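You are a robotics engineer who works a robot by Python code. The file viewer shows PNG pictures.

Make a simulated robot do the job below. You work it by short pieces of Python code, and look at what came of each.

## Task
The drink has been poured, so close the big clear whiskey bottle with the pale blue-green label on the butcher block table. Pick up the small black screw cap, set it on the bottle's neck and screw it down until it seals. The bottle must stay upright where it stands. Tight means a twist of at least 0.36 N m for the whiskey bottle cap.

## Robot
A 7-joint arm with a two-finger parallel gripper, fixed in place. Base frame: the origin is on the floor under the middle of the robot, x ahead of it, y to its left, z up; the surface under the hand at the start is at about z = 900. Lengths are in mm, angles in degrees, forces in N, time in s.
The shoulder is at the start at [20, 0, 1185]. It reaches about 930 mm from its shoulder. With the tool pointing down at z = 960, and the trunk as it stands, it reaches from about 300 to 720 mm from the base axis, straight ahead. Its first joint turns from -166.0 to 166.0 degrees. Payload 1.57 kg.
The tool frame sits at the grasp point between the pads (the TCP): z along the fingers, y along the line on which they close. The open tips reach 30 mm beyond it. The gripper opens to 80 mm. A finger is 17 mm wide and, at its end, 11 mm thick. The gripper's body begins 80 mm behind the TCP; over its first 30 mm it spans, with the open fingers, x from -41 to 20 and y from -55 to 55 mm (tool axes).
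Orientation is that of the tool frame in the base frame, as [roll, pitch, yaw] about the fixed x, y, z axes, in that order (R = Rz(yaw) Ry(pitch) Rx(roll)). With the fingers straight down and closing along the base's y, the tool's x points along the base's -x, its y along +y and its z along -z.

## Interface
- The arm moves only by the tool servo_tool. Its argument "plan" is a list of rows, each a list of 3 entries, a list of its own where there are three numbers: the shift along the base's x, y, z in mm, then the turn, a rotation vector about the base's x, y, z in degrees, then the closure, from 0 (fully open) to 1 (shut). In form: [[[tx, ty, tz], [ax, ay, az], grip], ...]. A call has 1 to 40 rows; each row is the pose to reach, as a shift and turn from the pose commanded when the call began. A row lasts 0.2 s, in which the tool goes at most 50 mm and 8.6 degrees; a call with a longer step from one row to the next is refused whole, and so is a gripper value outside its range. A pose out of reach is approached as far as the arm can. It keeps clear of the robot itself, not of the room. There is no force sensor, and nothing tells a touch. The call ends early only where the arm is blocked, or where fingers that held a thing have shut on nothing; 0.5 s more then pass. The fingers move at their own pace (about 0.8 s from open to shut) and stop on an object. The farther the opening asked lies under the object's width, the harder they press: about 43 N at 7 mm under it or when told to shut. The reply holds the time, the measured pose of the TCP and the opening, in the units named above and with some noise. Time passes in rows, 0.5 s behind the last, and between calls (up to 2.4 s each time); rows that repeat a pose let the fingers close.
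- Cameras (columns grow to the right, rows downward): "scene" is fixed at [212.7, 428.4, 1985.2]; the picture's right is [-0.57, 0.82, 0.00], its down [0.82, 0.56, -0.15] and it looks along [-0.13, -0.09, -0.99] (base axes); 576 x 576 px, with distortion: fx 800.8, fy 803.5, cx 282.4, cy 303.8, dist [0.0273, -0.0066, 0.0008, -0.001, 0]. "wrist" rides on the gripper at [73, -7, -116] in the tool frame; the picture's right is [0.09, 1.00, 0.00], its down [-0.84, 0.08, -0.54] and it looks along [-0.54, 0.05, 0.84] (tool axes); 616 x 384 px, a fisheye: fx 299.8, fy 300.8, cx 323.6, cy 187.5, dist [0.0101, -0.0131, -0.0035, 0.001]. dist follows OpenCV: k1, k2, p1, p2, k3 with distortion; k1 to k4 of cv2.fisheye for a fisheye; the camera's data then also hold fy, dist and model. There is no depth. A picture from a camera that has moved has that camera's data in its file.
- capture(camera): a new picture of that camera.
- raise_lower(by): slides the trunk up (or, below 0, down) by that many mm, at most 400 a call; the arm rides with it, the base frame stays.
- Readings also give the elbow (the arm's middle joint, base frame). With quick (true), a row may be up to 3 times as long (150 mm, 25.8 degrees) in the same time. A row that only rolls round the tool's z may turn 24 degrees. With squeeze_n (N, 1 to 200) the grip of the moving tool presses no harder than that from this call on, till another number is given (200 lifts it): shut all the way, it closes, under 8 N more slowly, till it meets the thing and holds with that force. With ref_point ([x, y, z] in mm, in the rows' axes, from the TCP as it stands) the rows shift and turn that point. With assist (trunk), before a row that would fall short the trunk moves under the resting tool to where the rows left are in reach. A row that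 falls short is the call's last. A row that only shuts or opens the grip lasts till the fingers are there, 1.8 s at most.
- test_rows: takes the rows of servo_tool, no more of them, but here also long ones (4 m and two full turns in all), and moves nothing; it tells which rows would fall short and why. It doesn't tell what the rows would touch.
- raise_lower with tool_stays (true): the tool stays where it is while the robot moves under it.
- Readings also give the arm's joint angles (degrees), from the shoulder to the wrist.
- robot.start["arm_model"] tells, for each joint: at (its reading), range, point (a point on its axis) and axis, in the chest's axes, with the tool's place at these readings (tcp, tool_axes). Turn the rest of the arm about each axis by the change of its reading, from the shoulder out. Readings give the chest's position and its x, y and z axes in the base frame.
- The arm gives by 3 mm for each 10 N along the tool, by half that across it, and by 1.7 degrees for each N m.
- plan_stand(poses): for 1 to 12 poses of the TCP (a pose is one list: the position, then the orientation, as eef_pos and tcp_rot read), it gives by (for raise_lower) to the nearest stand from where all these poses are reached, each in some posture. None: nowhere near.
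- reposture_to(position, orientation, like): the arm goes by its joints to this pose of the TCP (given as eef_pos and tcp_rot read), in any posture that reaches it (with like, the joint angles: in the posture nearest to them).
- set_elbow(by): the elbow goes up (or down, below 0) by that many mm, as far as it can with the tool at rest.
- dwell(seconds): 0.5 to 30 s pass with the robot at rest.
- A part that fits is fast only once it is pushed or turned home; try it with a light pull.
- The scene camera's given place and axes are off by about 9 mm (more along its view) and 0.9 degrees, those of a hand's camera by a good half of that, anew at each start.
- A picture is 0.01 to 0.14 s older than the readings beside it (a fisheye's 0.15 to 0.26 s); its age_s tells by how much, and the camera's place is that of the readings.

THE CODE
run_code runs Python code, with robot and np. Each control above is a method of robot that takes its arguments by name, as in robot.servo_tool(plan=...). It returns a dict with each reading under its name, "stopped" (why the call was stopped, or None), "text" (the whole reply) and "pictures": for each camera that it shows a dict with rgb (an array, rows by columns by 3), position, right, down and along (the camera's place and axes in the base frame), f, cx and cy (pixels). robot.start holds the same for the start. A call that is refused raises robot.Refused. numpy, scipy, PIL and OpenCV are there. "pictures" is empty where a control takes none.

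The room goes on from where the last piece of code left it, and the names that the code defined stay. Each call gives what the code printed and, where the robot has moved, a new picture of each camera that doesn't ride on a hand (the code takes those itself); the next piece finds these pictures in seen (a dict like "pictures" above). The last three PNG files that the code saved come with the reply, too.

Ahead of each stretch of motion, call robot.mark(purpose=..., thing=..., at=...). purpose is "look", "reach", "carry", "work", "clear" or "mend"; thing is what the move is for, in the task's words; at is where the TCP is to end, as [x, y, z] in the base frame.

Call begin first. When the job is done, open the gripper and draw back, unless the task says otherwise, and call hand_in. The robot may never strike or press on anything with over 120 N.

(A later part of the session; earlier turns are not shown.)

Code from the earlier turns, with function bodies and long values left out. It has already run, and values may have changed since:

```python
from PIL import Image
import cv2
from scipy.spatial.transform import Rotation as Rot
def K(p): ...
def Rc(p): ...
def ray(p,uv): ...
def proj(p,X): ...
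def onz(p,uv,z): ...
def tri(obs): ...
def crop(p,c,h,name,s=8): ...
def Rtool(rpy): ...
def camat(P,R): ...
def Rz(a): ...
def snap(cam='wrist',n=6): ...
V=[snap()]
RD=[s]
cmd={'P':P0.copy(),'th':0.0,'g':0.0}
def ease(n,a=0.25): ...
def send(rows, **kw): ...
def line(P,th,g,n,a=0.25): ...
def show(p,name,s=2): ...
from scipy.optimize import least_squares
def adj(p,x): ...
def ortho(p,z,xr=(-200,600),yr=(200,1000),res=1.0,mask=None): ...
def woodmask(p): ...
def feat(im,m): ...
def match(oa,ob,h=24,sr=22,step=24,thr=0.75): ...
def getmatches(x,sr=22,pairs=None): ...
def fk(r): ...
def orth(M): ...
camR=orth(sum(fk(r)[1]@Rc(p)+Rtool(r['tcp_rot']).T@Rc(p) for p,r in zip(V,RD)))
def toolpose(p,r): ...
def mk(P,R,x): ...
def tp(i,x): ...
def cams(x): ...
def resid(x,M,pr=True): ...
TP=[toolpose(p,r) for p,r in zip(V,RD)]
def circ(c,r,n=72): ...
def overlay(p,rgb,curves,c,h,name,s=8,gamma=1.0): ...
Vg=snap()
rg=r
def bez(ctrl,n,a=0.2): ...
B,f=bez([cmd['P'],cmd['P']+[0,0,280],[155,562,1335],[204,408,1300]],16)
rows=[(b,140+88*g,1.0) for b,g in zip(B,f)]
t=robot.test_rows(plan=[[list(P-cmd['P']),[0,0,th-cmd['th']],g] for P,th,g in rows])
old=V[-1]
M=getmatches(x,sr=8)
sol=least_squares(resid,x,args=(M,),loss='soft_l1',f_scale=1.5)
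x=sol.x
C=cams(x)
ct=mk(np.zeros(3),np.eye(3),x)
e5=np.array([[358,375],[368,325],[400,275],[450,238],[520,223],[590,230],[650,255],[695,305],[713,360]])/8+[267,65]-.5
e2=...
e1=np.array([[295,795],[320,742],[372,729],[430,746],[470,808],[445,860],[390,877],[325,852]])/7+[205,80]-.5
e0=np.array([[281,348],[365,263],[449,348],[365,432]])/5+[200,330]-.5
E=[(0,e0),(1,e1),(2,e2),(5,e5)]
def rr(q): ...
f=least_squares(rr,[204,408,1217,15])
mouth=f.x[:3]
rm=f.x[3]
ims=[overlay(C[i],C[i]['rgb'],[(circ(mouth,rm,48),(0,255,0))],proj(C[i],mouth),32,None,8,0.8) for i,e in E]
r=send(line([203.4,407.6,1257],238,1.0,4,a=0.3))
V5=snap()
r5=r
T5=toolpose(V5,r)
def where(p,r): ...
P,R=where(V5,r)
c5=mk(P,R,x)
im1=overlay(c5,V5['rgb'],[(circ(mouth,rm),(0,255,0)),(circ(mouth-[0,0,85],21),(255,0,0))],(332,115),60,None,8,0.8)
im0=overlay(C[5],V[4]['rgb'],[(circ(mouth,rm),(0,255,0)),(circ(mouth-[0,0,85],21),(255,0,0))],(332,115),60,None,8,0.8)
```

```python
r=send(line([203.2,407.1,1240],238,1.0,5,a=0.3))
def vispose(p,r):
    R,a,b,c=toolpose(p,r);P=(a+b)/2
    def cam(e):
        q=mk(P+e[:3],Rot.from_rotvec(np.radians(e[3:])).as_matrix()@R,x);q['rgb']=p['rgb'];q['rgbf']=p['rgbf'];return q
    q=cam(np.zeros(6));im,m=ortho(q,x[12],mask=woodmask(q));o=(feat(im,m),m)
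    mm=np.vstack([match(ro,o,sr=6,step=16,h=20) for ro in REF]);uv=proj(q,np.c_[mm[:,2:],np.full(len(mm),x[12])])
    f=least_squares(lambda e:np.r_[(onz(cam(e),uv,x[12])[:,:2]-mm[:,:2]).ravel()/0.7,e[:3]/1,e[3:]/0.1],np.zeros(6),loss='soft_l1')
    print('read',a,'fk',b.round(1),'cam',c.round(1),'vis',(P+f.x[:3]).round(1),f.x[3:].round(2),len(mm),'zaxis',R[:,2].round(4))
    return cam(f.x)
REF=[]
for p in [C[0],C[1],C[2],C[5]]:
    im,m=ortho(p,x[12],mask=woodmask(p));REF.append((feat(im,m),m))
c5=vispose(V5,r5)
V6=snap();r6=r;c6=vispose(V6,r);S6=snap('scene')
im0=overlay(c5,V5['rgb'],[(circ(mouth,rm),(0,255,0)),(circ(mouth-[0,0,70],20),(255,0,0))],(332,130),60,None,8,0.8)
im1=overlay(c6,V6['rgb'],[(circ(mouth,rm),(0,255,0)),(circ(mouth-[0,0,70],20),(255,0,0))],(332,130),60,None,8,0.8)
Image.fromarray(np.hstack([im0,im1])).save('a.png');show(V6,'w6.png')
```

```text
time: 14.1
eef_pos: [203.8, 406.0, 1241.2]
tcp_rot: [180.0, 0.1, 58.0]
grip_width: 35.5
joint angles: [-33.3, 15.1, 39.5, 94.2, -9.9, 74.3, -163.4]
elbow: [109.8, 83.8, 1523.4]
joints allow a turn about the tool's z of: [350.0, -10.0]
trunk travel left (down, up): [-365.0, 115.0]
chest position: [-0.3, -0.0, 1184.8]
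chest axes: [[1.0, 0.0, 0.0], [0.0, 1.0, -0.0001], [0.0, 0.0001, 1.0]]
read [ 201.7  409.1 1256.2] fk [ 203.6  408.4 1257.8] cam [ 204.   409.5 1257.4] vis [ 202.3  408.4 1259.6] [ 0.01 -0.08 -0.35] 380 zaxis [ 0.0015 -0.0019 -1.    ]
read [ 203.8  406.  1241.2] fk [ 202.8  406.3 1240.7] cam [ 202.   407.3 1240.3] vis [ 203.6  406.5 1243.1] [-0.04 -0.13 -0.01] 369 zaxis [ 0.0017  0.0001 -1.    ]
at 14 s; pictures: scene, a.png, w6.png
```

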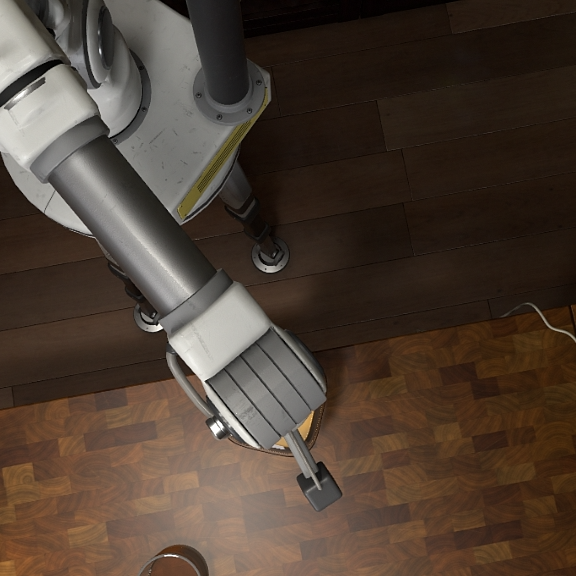

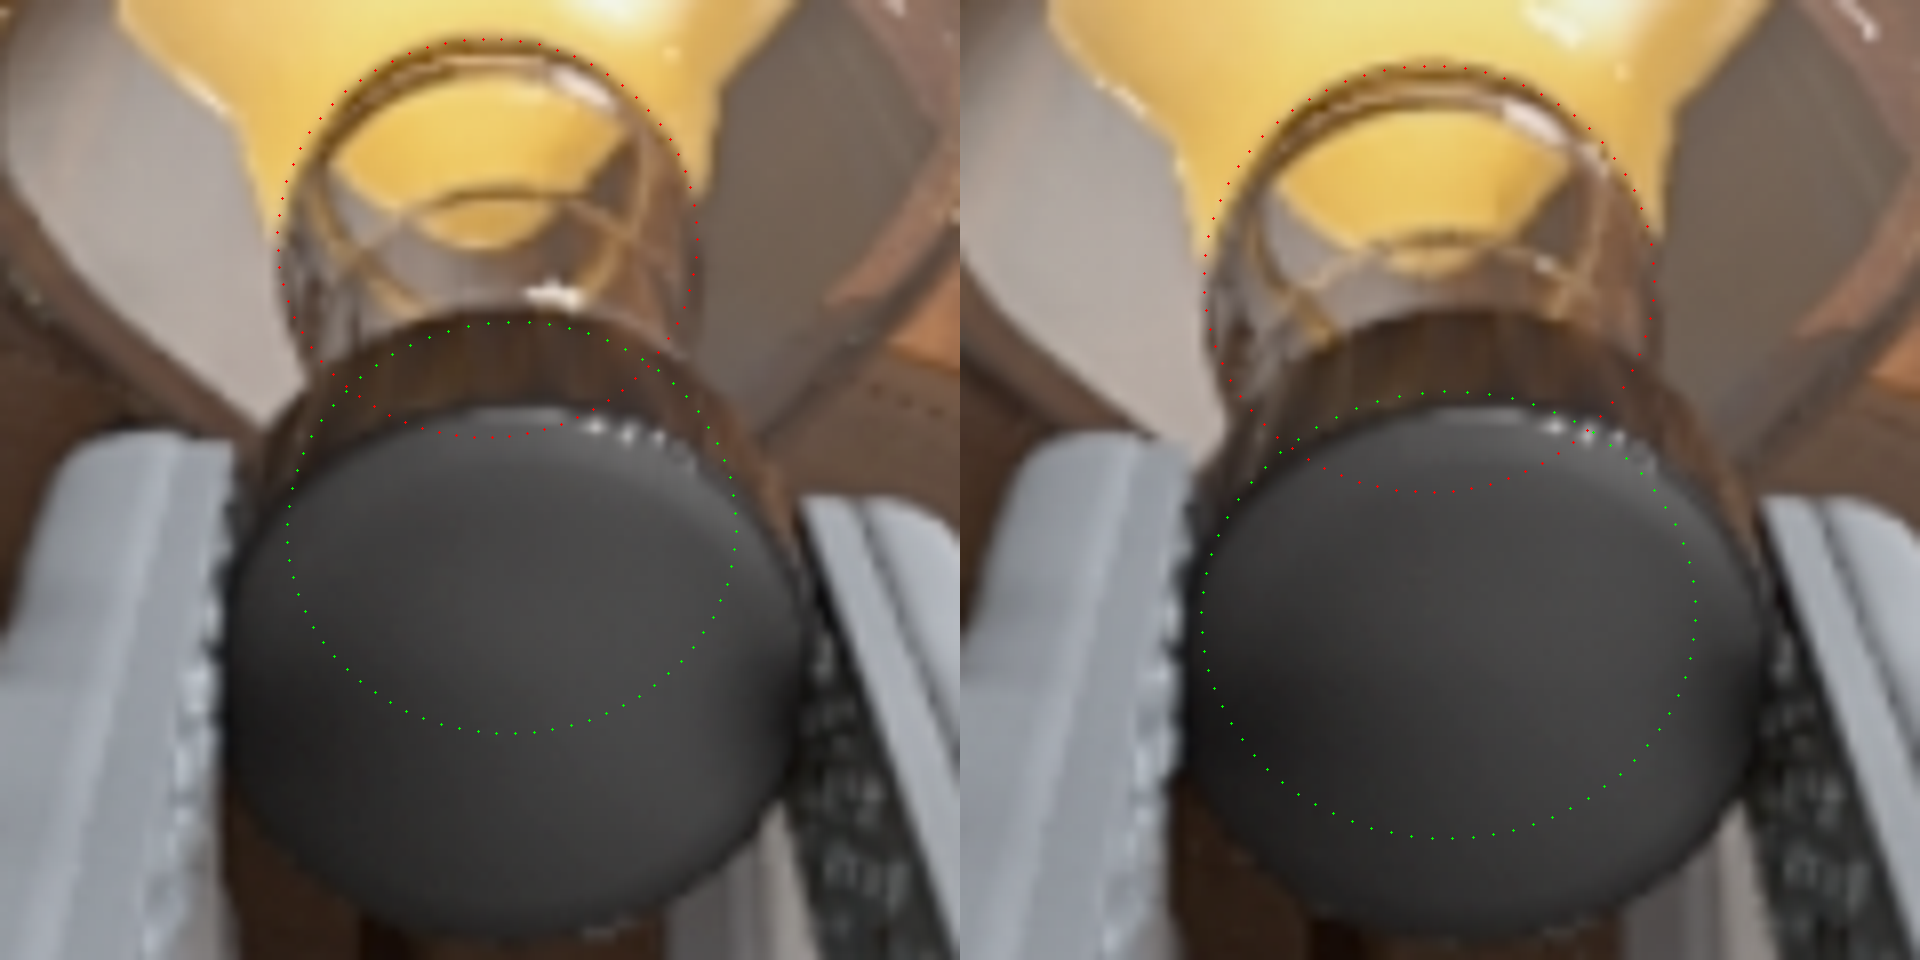

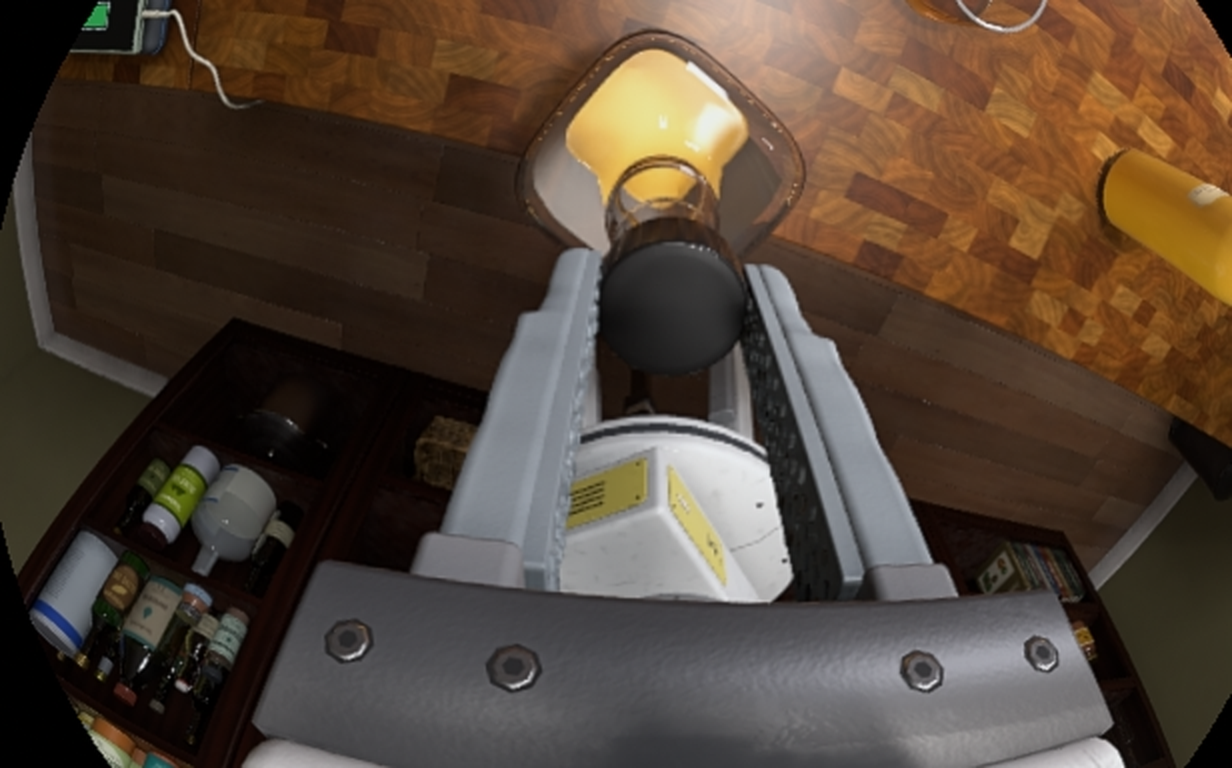

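```python
robot.mark(purpose='work',thing='small black screw cap',at=[203,407.5,1238])
Pc=np.array([203.1,407.7,1235.5])
rows=[(Pc+[0,0,2],238,1.0),(Pc,235,1.0)]
th=235
for d in [8,13]+[16]*8+[14,9,5]:
    th-=d;rows.append((Pc,th,1.0))
print(th)
r=send(rows)
LOG=[]
def yawof(p):
    R=orth(Rc(p))@camR.T;return np.degrees(np.arctan2(R[1,0],R[0,0]))
def wrap(a): return (a+180)%360-180
def top(c,z=1110):
    im,m=ortho(c,z,xr=(113,293),yr=(317,497),res=0.3);return (255*(np.clip(im,0,255)/255)**0.7).astype(np.uint8)
def check(r):
    p=snap();c=vispose(p,r);sc=snap('scene');LOG.append((cmd['th'],p,c,r,sc))
    print('turned',238-cmd['th'],'lag cam',wrap(yawof(p)+180-cmd['th']).round(2),'lag read',round(wrap(r['tcp_rot'][2]+180-cmd['th']),2),'lag vis',wrap(yawof(c)+180-cmd['th']).round(2))
    Image.fromarray(np.hstack([top(C[0]),top(adj(sc,x[6:12])),top(c)])).save('a.png');show(p,'w.png')
print('before',wrap(yawof(V6)+180-238),wrap(yawof(c6)+180-238))
check(r)
```

```text
58
time: 17.6
eef_pos: [203.0, 407.8, 1239.0]
tcp_rot: [-179.9, 0.2, -121.7]
grip_width: 35.5
joint angles: [-51.4, 12.8, 17.4, 94.4, -4.2, 73.2, 11.2]
elbow: [83.8, 94.6, 1530.2]
joints allow a turn about the tool's z of: [170.0, -190.0]
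trunk travel left (down, up): [-365.0, 115.0]
chest position: [-0.2, -0.3, 1184.9]
chest axes: [[1.0, 0.0, -0.0001], [0.0, 1.0, 0.0002], [0.0001, -0.0002, 1.0]]
before 0.026633817678288096 0.05888115159791596
read [ 203.   407.8 1239. ] fk [ 202.2  407.3 1239.3] cam [ 202.5  408.6 1238.3] vis [ 201.8  407.3 1239. ] [ 0.18 -0.05  0.19] 1139 zaxis [ 0.0038  0.0006 -1.    ]
turned 180 lag cam 0.38 lag read 0.3 lag vis 0.61
at 18 s; pictures: scene, a.png, w.png
```

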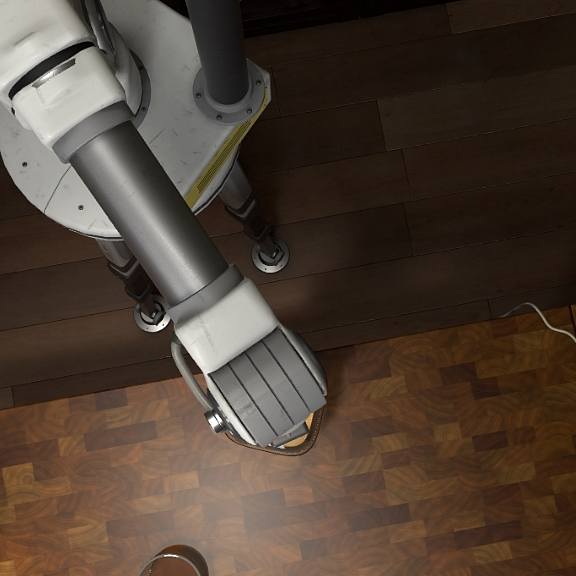

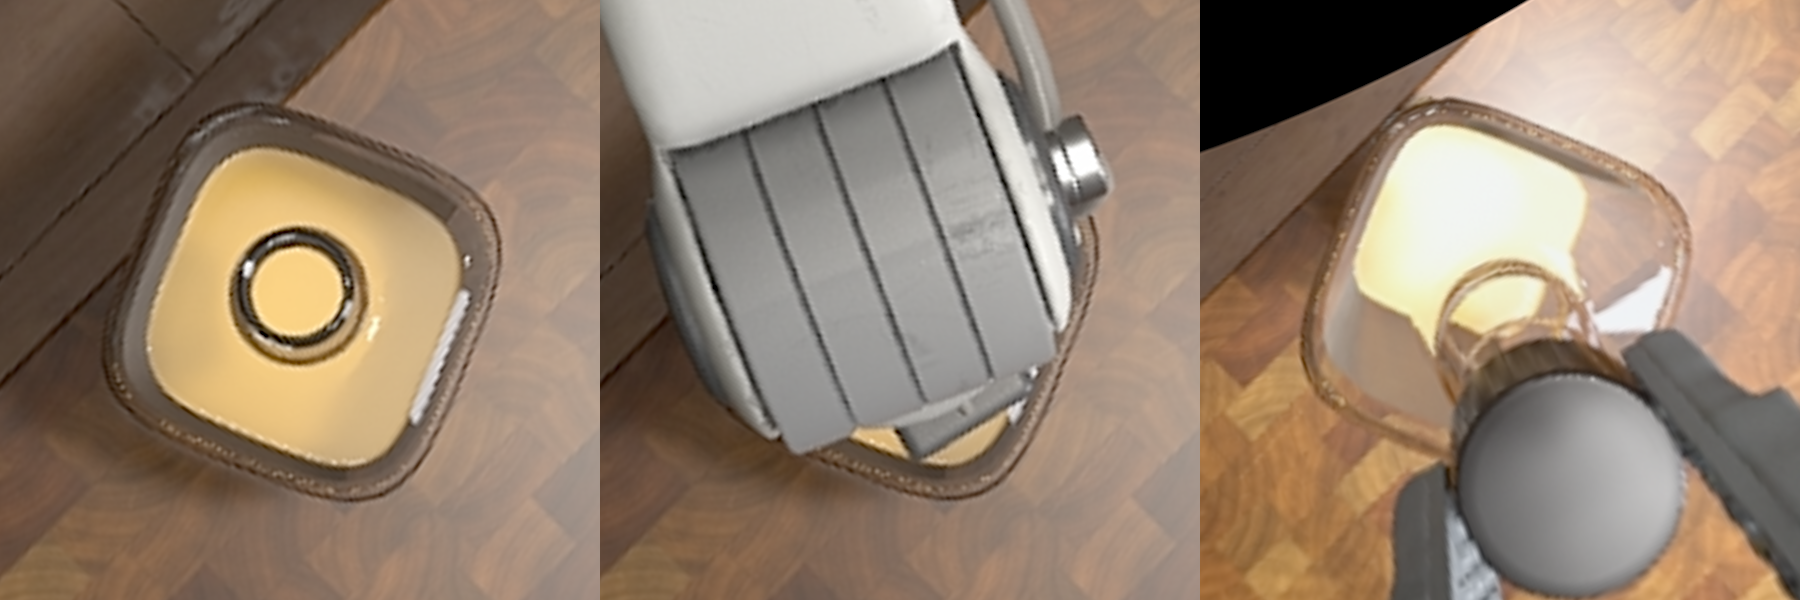

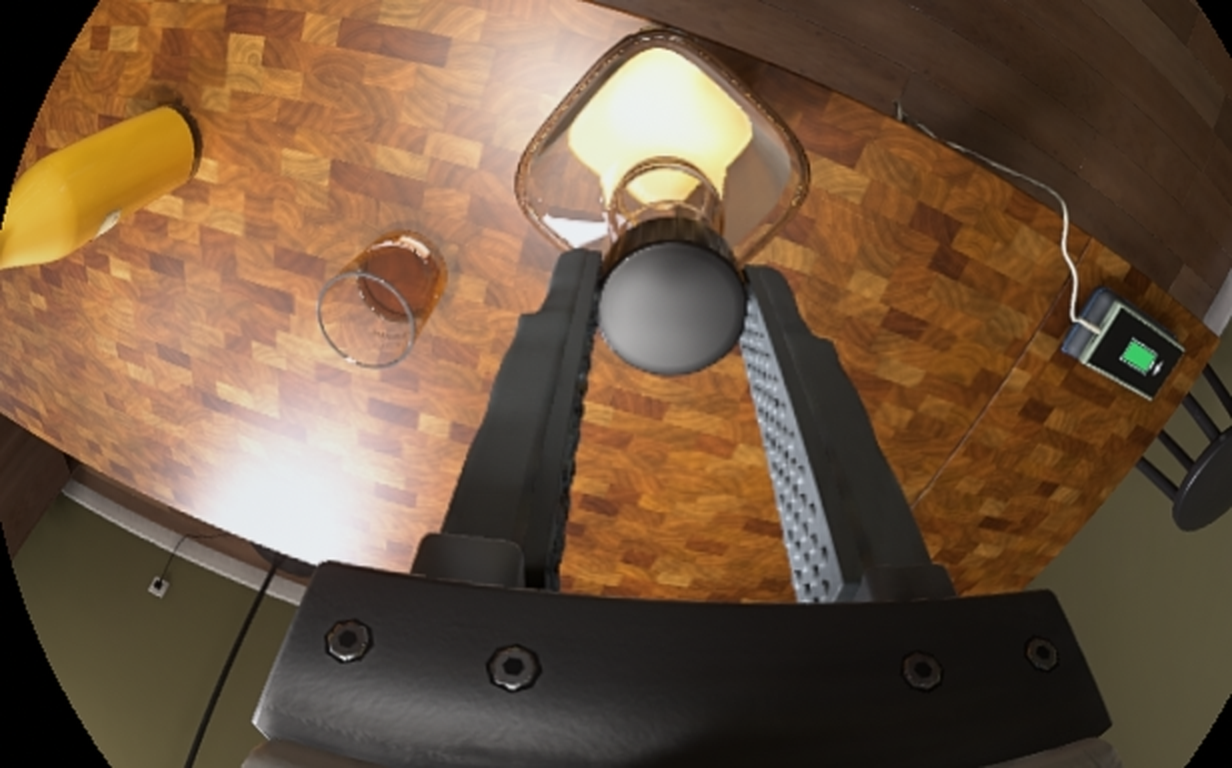

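```python
r=send(line([203.0,407.6,1231.5],58-50,1.0,8,a=0.2))
check(r)
```

```text
time: 19.5
eef_pos: [204.6, 408.5, 1238.4]
tcp_rot: [179.8, 0.1, -171.5]
grip_width: 35.5
joint angles: [-55.8, 12.8, 11.9, 94.3, -2.9, 73.1, 59.8]
elbow: [77.7, 98.0, 1528.4]
joints allow a turn about the tool's z of: [120.0, -240.0]
trunk travel left (down, up): [-365.0, 115.0]
chest position: [-0.4, -0.6, 1184.9]
chest axes: [[1.0, 0.0, 0.0001], [0.0, 1.0, 0.0006], [-0.0001, -0.0006, 1.0]]
read [ 204.6  408.5 1238.4] fk [ 203.7  407.2 1237.9] cam [ 204.2  408.5 1237.2] vis [ 203.8  406.9 1237.6] [ 0.03 -0.02  1.5 ] 258 zaxis [ 0.0037  0.0042 -1.    ]
turned 230.0 lag cam 0.41 lag read 0.5 lag vis 1.95
at 20 s; pictures: scene, a.png, w.png
```

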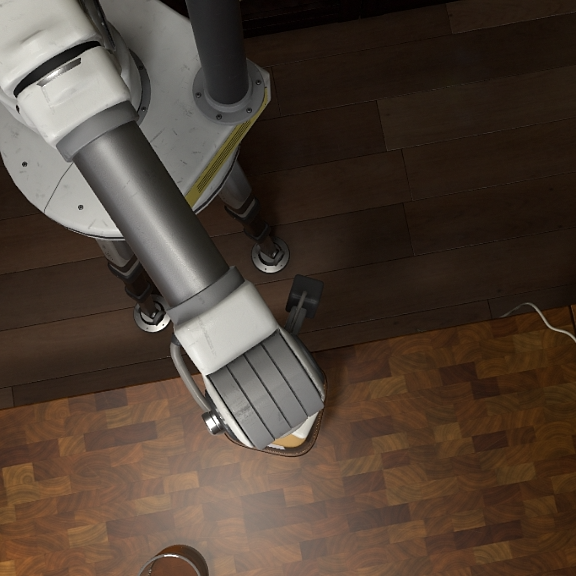

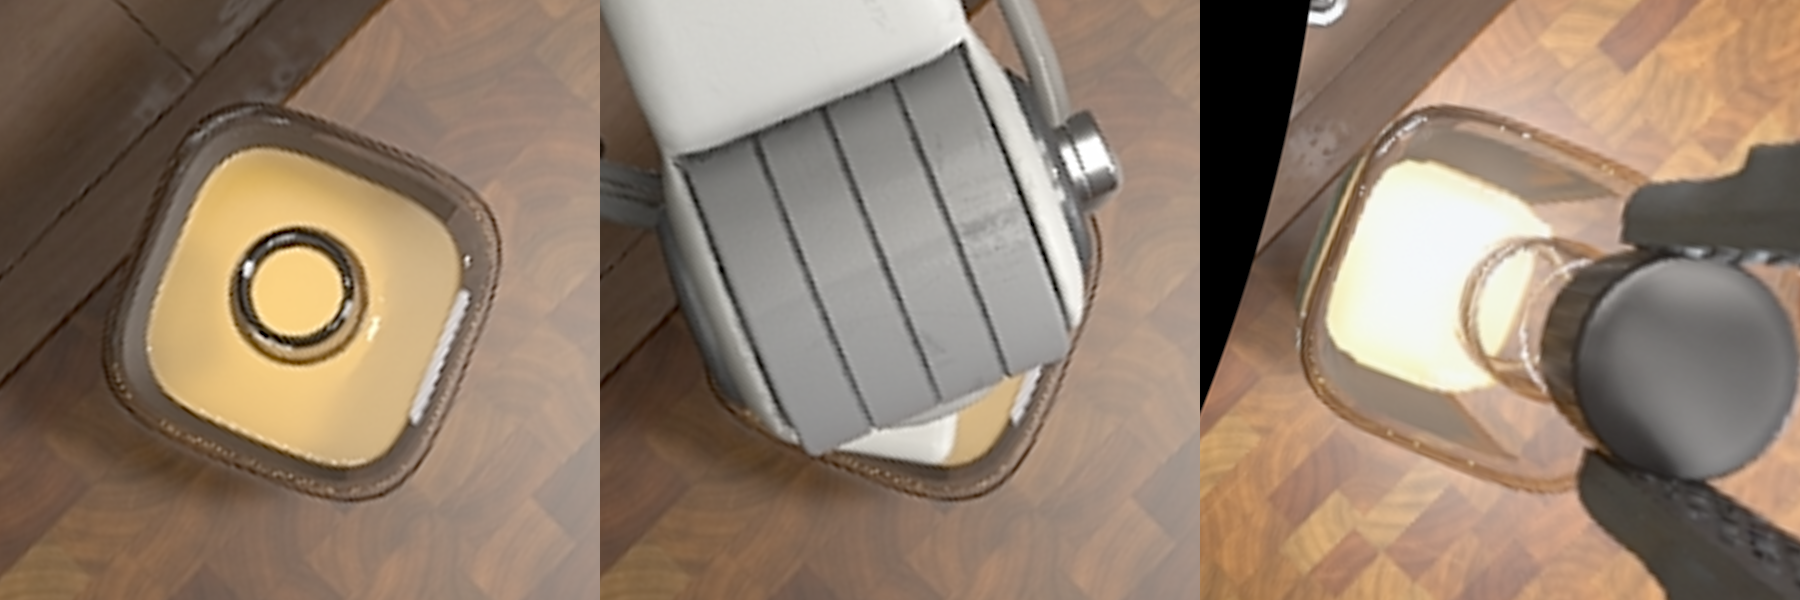

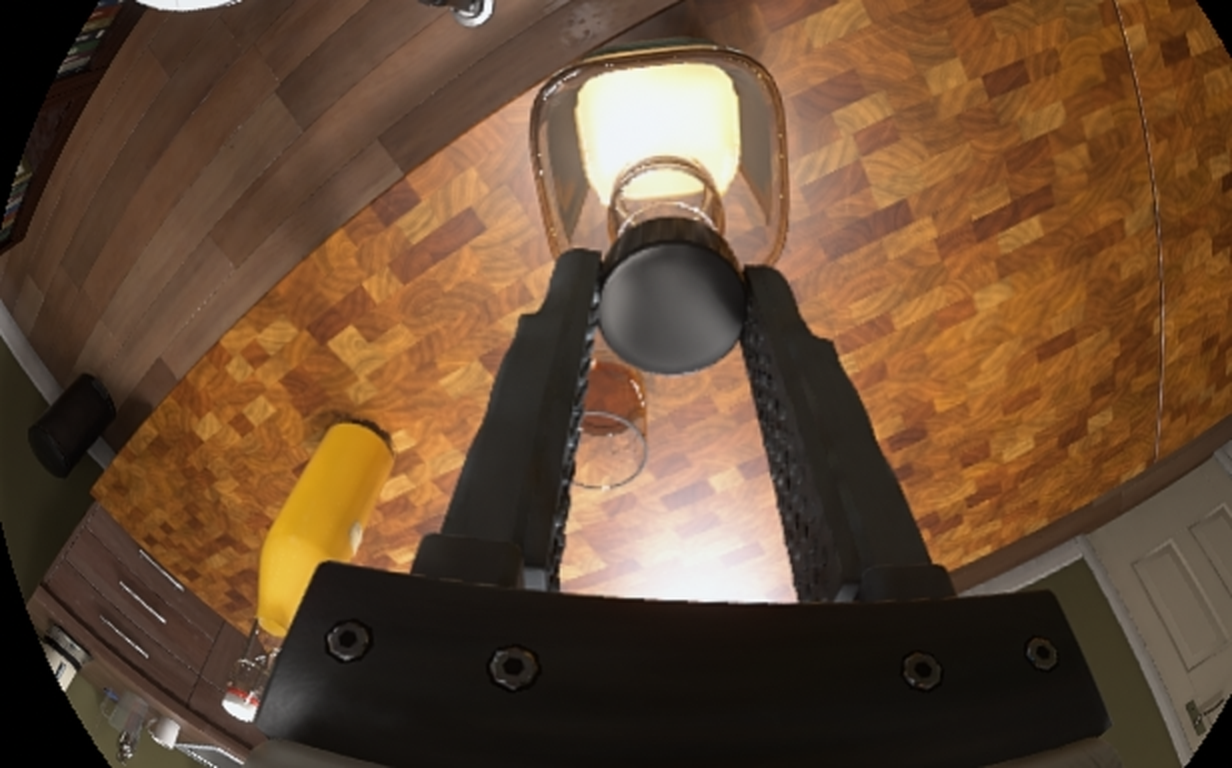

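```python
check(r)
def botrot(sc):
    # rotation/shift of the bottle outline in the scene camera against the start
    z=1110;a=np.radians(np.arange(0,360,2.));rad=np.arange(44,70,0.1)
    def prof(c):
        W=np.stack([203.5+np.outer(np.cos(a),rad),407.5+np.outer(np.sin(a),rad),np.full((len(a),len(rad)),z)],-1)
        uv=proj(c,W.reshape(-1,3)).reshape(len(a),len(rad),2).astype(np.float32)
        return cv2.remap(c['rgbf'].astype(np.float32),uv[...,0],uv[...,1],cv2.INTER_CUBIC)
    return prof(C[0]),prof(adj(sc,x[6:12]))
def diffpic(sc,name='d.png'):
    a=top(C[0]).mean(2);b=top(adj(sc,x[6:12])).mean(2)
    Image.fromarray(np.clip(np.stack([a,b,b],-1)*1.5,0,255).astype(np.uint8)).resize((900,900)).save(name)
diffpic(LOG[-1][4])
```

```text
read [ 204.6  408.5 1238.4] fk [ 203.7  407.2 1237.9] cam [ 204.2  408.5 1237.2] vis [ 203.8  406.9 1237.6] [ 0.03 -0.02  1.5 ] 259 zaxis [ 0.0037  0.0042 -1.    ]
turned 230.0 lag cam 0.41 lag read 0.5 lag vis 1.95
at 20 s; pictures: a.png, w.png, d.png
```

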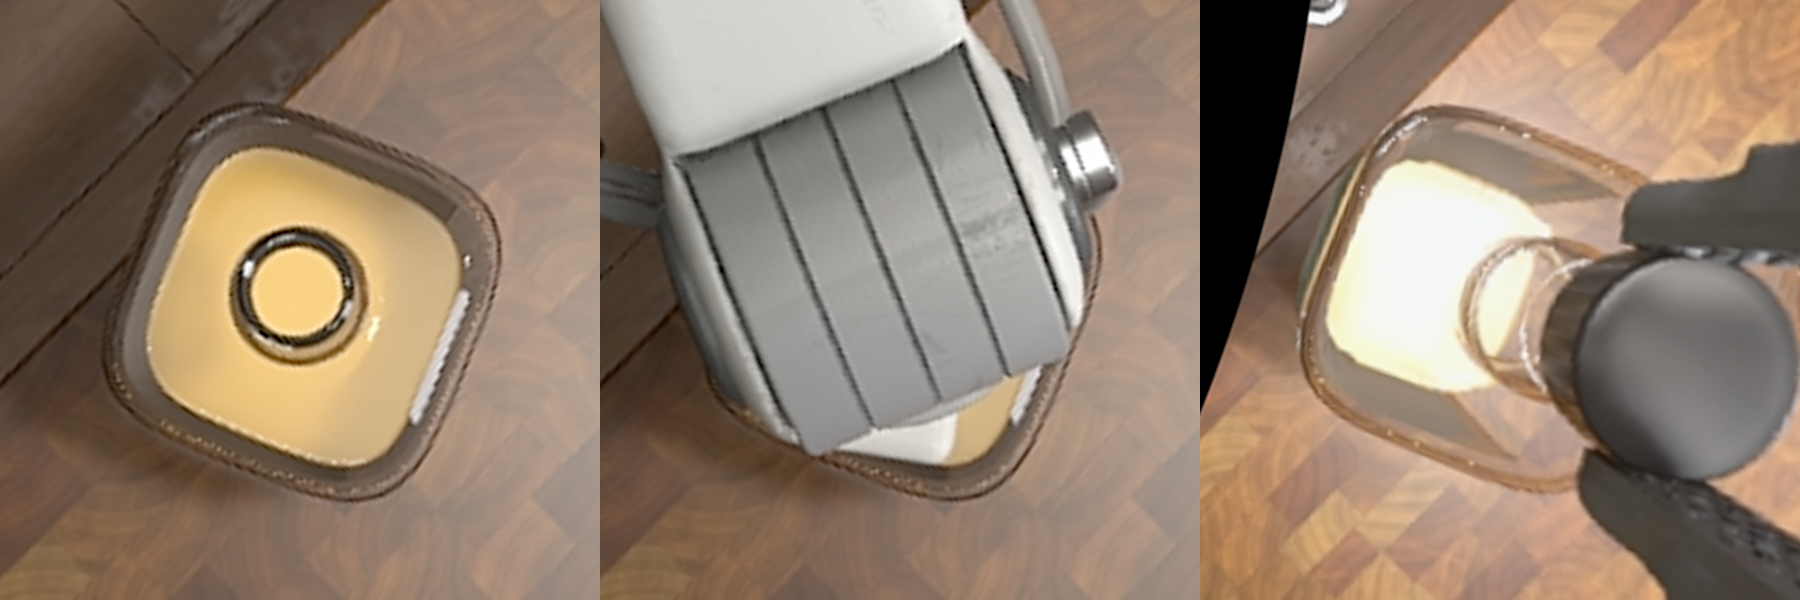

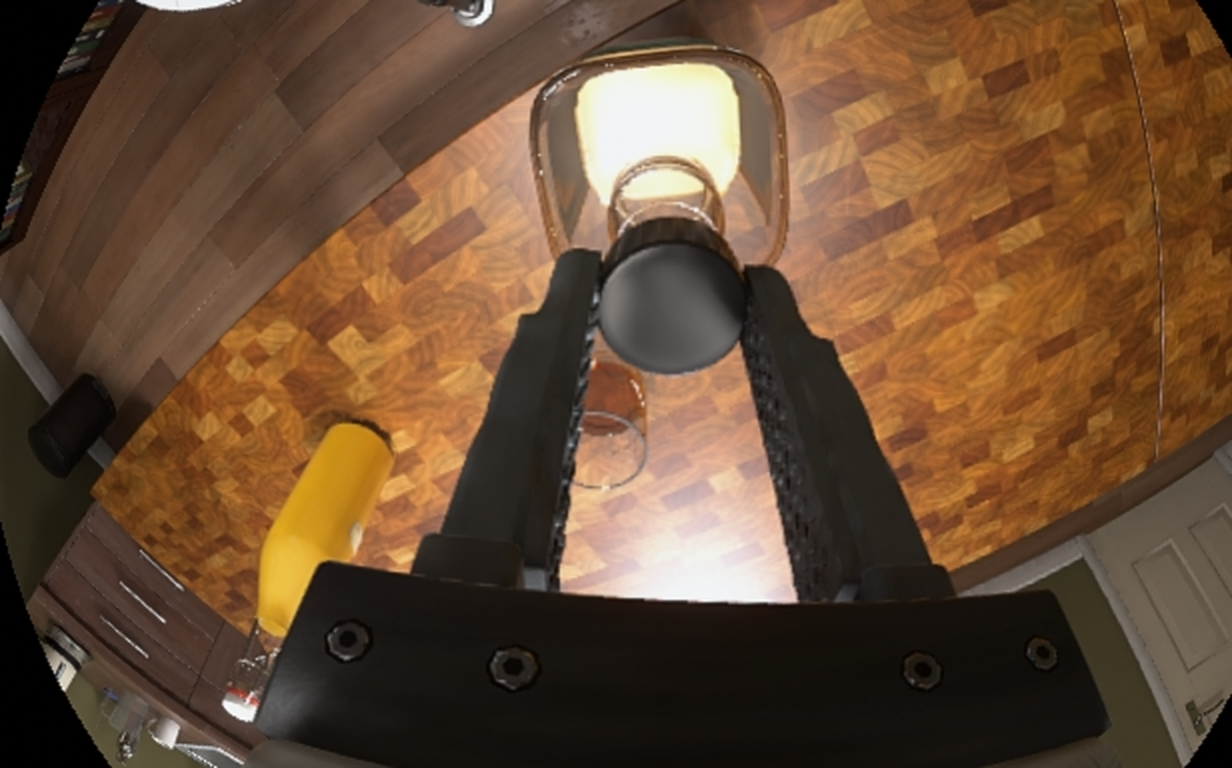

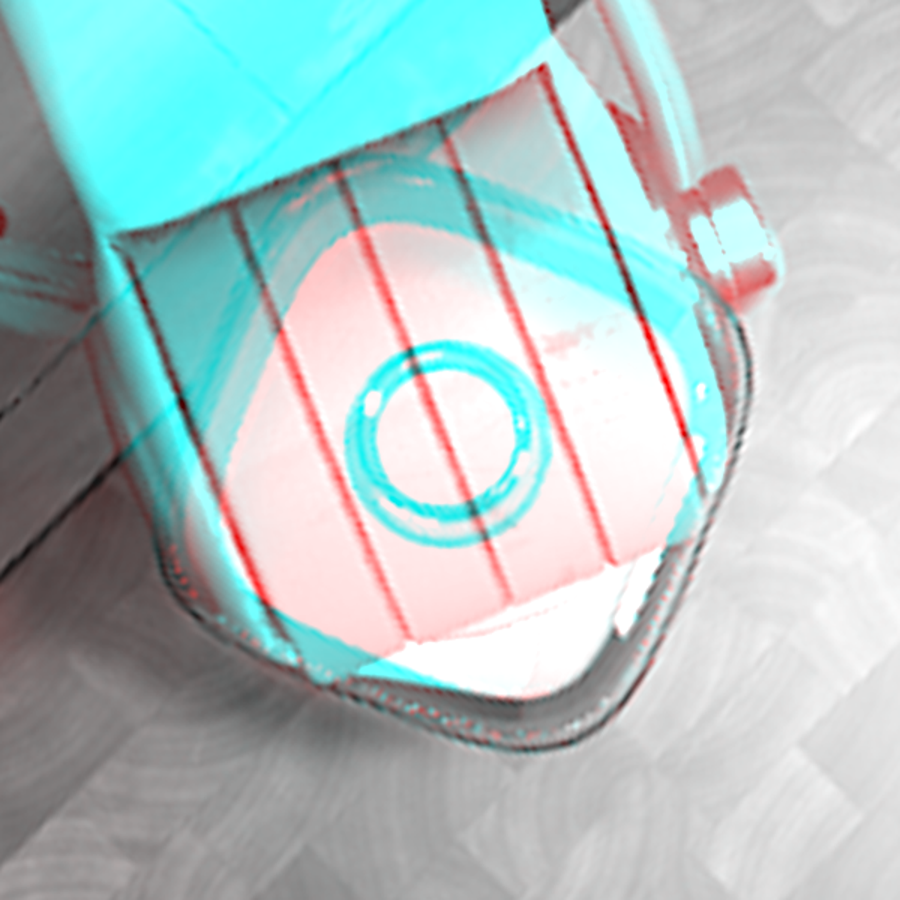

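```python
def vispose(p,r,quiet=False):
    R,a,b,c=toolpose(p,r);P=(a+b)/2
    def cam(e):
        q=mk(P+e[:3],Rot.from_rotvec(np.radians(e[3:])).as_matrix()@R,x);q['rgb']=p['rgb'];q['rgbf']=p['rgbf'];return q
    e=np.zeros(6)
    for sr in (14,4):
        q=cam(e);im,m=ortho(q,x[12],mask=woodmask(q));o=(feat(im,m),m)
        mm=np.vstack([match(ro,o,sr=sr,step=20,h=20) for ro in REF]);uv=proj(q,np.c_[mm[:,2:],np.full(len(mm),x[12])])
        f=least_squares(lambda e:np.r_[(onz(cam(e),uv,x[12])[:,:2]-mm[:,:2]).ravel()/0.7,e[:3]/1.5,e[3:]/0.5],e,loss='soft_l1');e=f.x
    print('read',a,'fk',b.round(1),'cam',c.round(1),'vis',(P+f.x[:3]).round(1),f.x[3:].round(2),len(mm),'med',np.median(np.abs(f.fun)).round(2),'zaxis',R[:,2].round(4))
    return cam(f.x)
for i in range(4):
    p=snap(n=1);print(p['age_s'],p['position'],p['right']);vispose(p,r)
print('earlier')
for p,q in [(V5,r5),(V6,r6),(LOG[0][1],LOG[0][3]),(Vg,rg)]: vispose(p,q)
```

```text
0.163 [ 132.6  390.4 1352.9] [-0.2359  0.9718  0.0025]
read [ 204.6  408.5 1238.4] fk [ 203.7  407.2 1237.9] cam [ 204.2  408.5 1237.2] vis [ 204.1  407.5 1237.9] [-0.06  0.03  1.48] 856 med 0.15 zaxis [ 0.0037  0.0042 -1.    ]
0.163 [ 132.6  390.4 1352.9] [-0.2359  0.9718  0.0025]
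read [ 204.6  408.5 1238.4] fk [ 203.7  407.2 1237.9] cam [ 204.2  408.5 1237.2] vis [ 204.   407.5 1237.9] [-0.07  0.02  1.48] 852 med 0.16 zaxis [ 0.0037  0.0042 -1.    ]
0.163 [ 132.6  390.4 1352.9] [-0.2359  0.9718  0.0025]
read [ 204.6  408.5 1238.4] fk [ 203.7  407.2 1237.9] cam [ 204.2  408.5 1237.2] vis [ 204.1  407.5 1237.9] [-0.06  0.03  1.48] 854 med 0.15 zaxis [ 0.0037  0.0042 -1.    ]
0.163 [ 132.6  390.4 1352.9] [-0.2359  0.9718  0.0025]
read [ 204.6  408.5 1238.4] fk [ 203.7  407.2 1237.9] cam [ 204.2  408.5 1237.2] vis [ 204.1  407.5 1237.9] [-0.06  0.03  1.48] 855 med 0.15 zaxis [ 0.0037  0.0042 -1.    ]
earlier
read [ 201.7  409.1 1256.2] fk [ 203.6  408.4 1257.8] cam [ 204.   409.5 1257.4] vis [ 202.4  408.8 1259.6] [-0.05 -0.06 -0.34] 272 med 0.1 zaxis [ 0.0015 -0.0019 -1.    ]
read [ 203.8  406.  1241.2] fk [ 202.8  406.3 1240.7] cam [ 202.   407.3 1240.3] vis [ 203.7  407.  1243.1] [-0.13 -0.11 -0.  ] 259 med 0.1 zaxis [ 0.0017  0.0001 -1.    ]
read [ 203.   407.8 1239. ] fk [ 202.2  407.3 1239.3] cam [ 202.5  408.6 1238.3] vis [ 201.8  407.3 1239. ] [ 0.18 -0.04  0.18] 738 med 0.16 zaxis [ 0.0038  0.0006 -1.    ]
read [140.5 608.3 930.9] fk [140.4 609.  931. ] cam [139.1 609.2 930.6] vis [140.3 608.6 930.5] [0.08 0.06 0.02] 282 med 0.15 zaxis [-0.0004 -0.0027 -1.    ]
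at 20 s; pictures: none, as the robot has not moved
```

```python
r=send(line([202.6,407.5,1230.5],238-272,1.0,7,a=0.22))
check(r);diffpic(LOG[-1][4]);print(LOG[-1][1]['age_s'])
```

```text
time: 21.4
eef_pos: [203.5, 406.9, 1237.8]
tcp_rot: [-179.7, 0.0, 147.4]
grip_width: 35.5
joint angles: [-59.3, 12.8, 7.6, 94.2, -1.7, 73.5, 99.8]
elbow: [73.6, 99.4, 1527.2]
joints allow a turn about the tool's z of: [70.0, -280.0]
trunk travel left (down, up): [-365.0, 115.0]
chest position: [-0.6, 0.4, 1184.4]
chest axes: [[1.0, 0.0, 0.0002], [0.0, 1.0, 0.0008], [-0.0002, -0.0008, 1.0]]
read [ 203.5  406.9 1237.8] fk [ 203.1  407.2 1236.9] cam [ 203.   408.2 1236.6] vis [ 202.9  406.6 1237.5] [ 0.15 -0.2   0.17] 520 med 0.17 zaxis [-0.0023 -0.0029 -1.    ]
turned 272.0 lag cam 1.43 lag read 1.4 lag vis 1.64
0.156
at 21 s; pictures: scene, a.png, w.png, d.png
```

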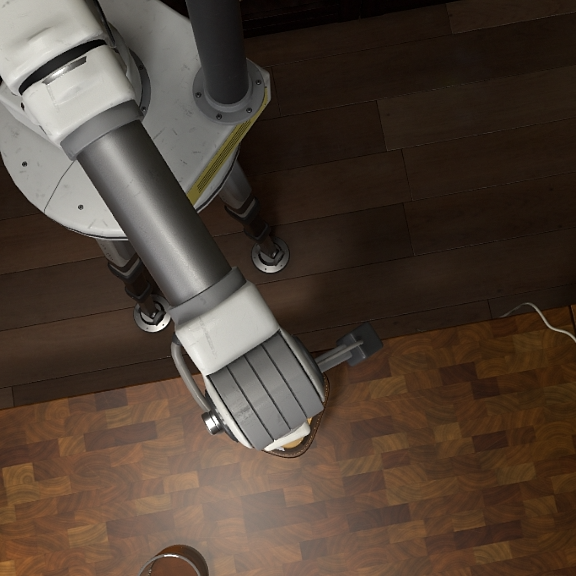

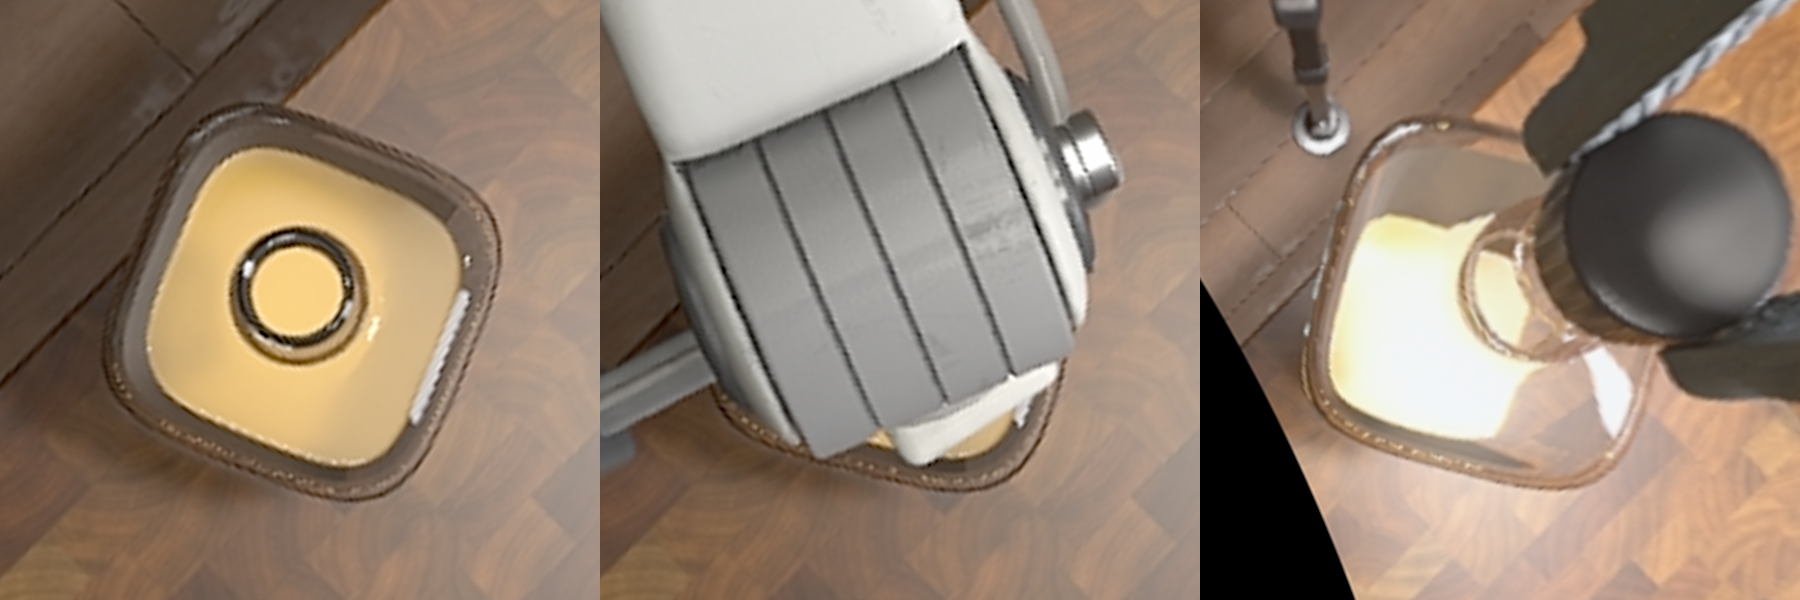

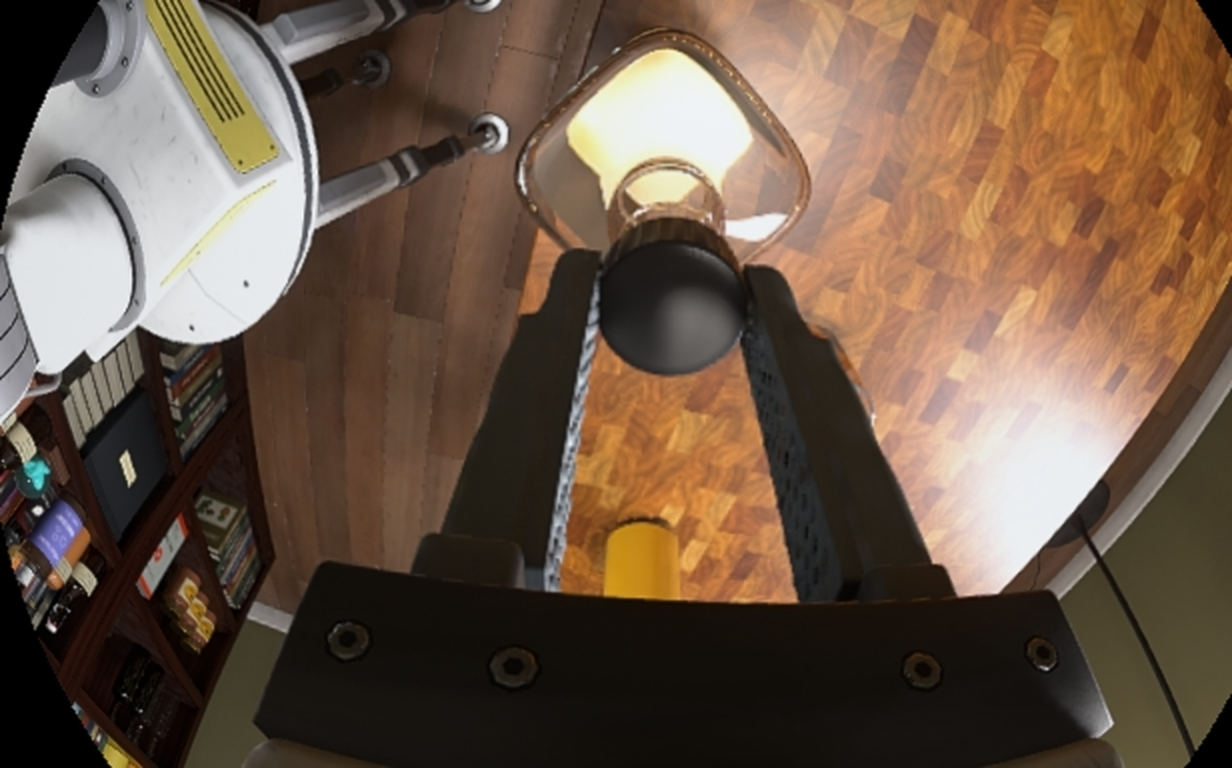

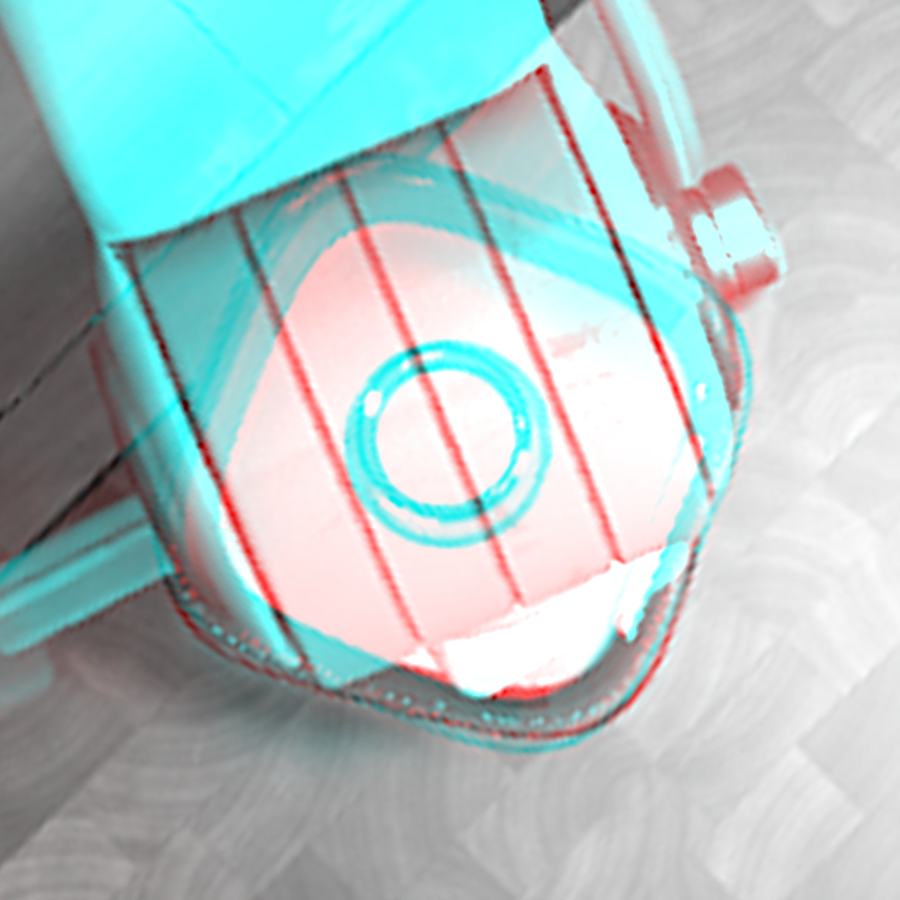

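```python
r=robot.dwell(seconds=0.5);print(r['text'])
check(r)
```

```text
time: 21.9
eef_pos: [203.5, 406.8, 1237.8]
tcp_rot: [-179.7, 0.0, 147.3]
grip_width: 35.5
joint angles: [-59.3, 12.8, 7.6, 94.1, -1.7, 73.5, 99.9]
elbow: [73.6, 99.4, 1527.2]
trunk travel left (down, up): [-365.0, 115.0]
chest position: [-0.6, 0.4, 1184.4]
chest axes: [[1.0, 0.0, 0.0003], [0.0, 1.0, 0.0008], [-0.0003, -0.0008, 1.0]]
read [ 203.5  406.8 1237.8] fk [ 203.3  407.7 1237.5] cam [ 203.   408.2 1236.7] vis [ 203.   406.7 1237.5] [-0.05 -0.09  0.08] 521 med 0.17 zaxis [-0.0035 -0.0028 -1.    ]
turned 272.0 lag cam 1.31 lag read 1.3 lag vis 1.44
at 22 s; pictures: scene, a.png, w.png
```

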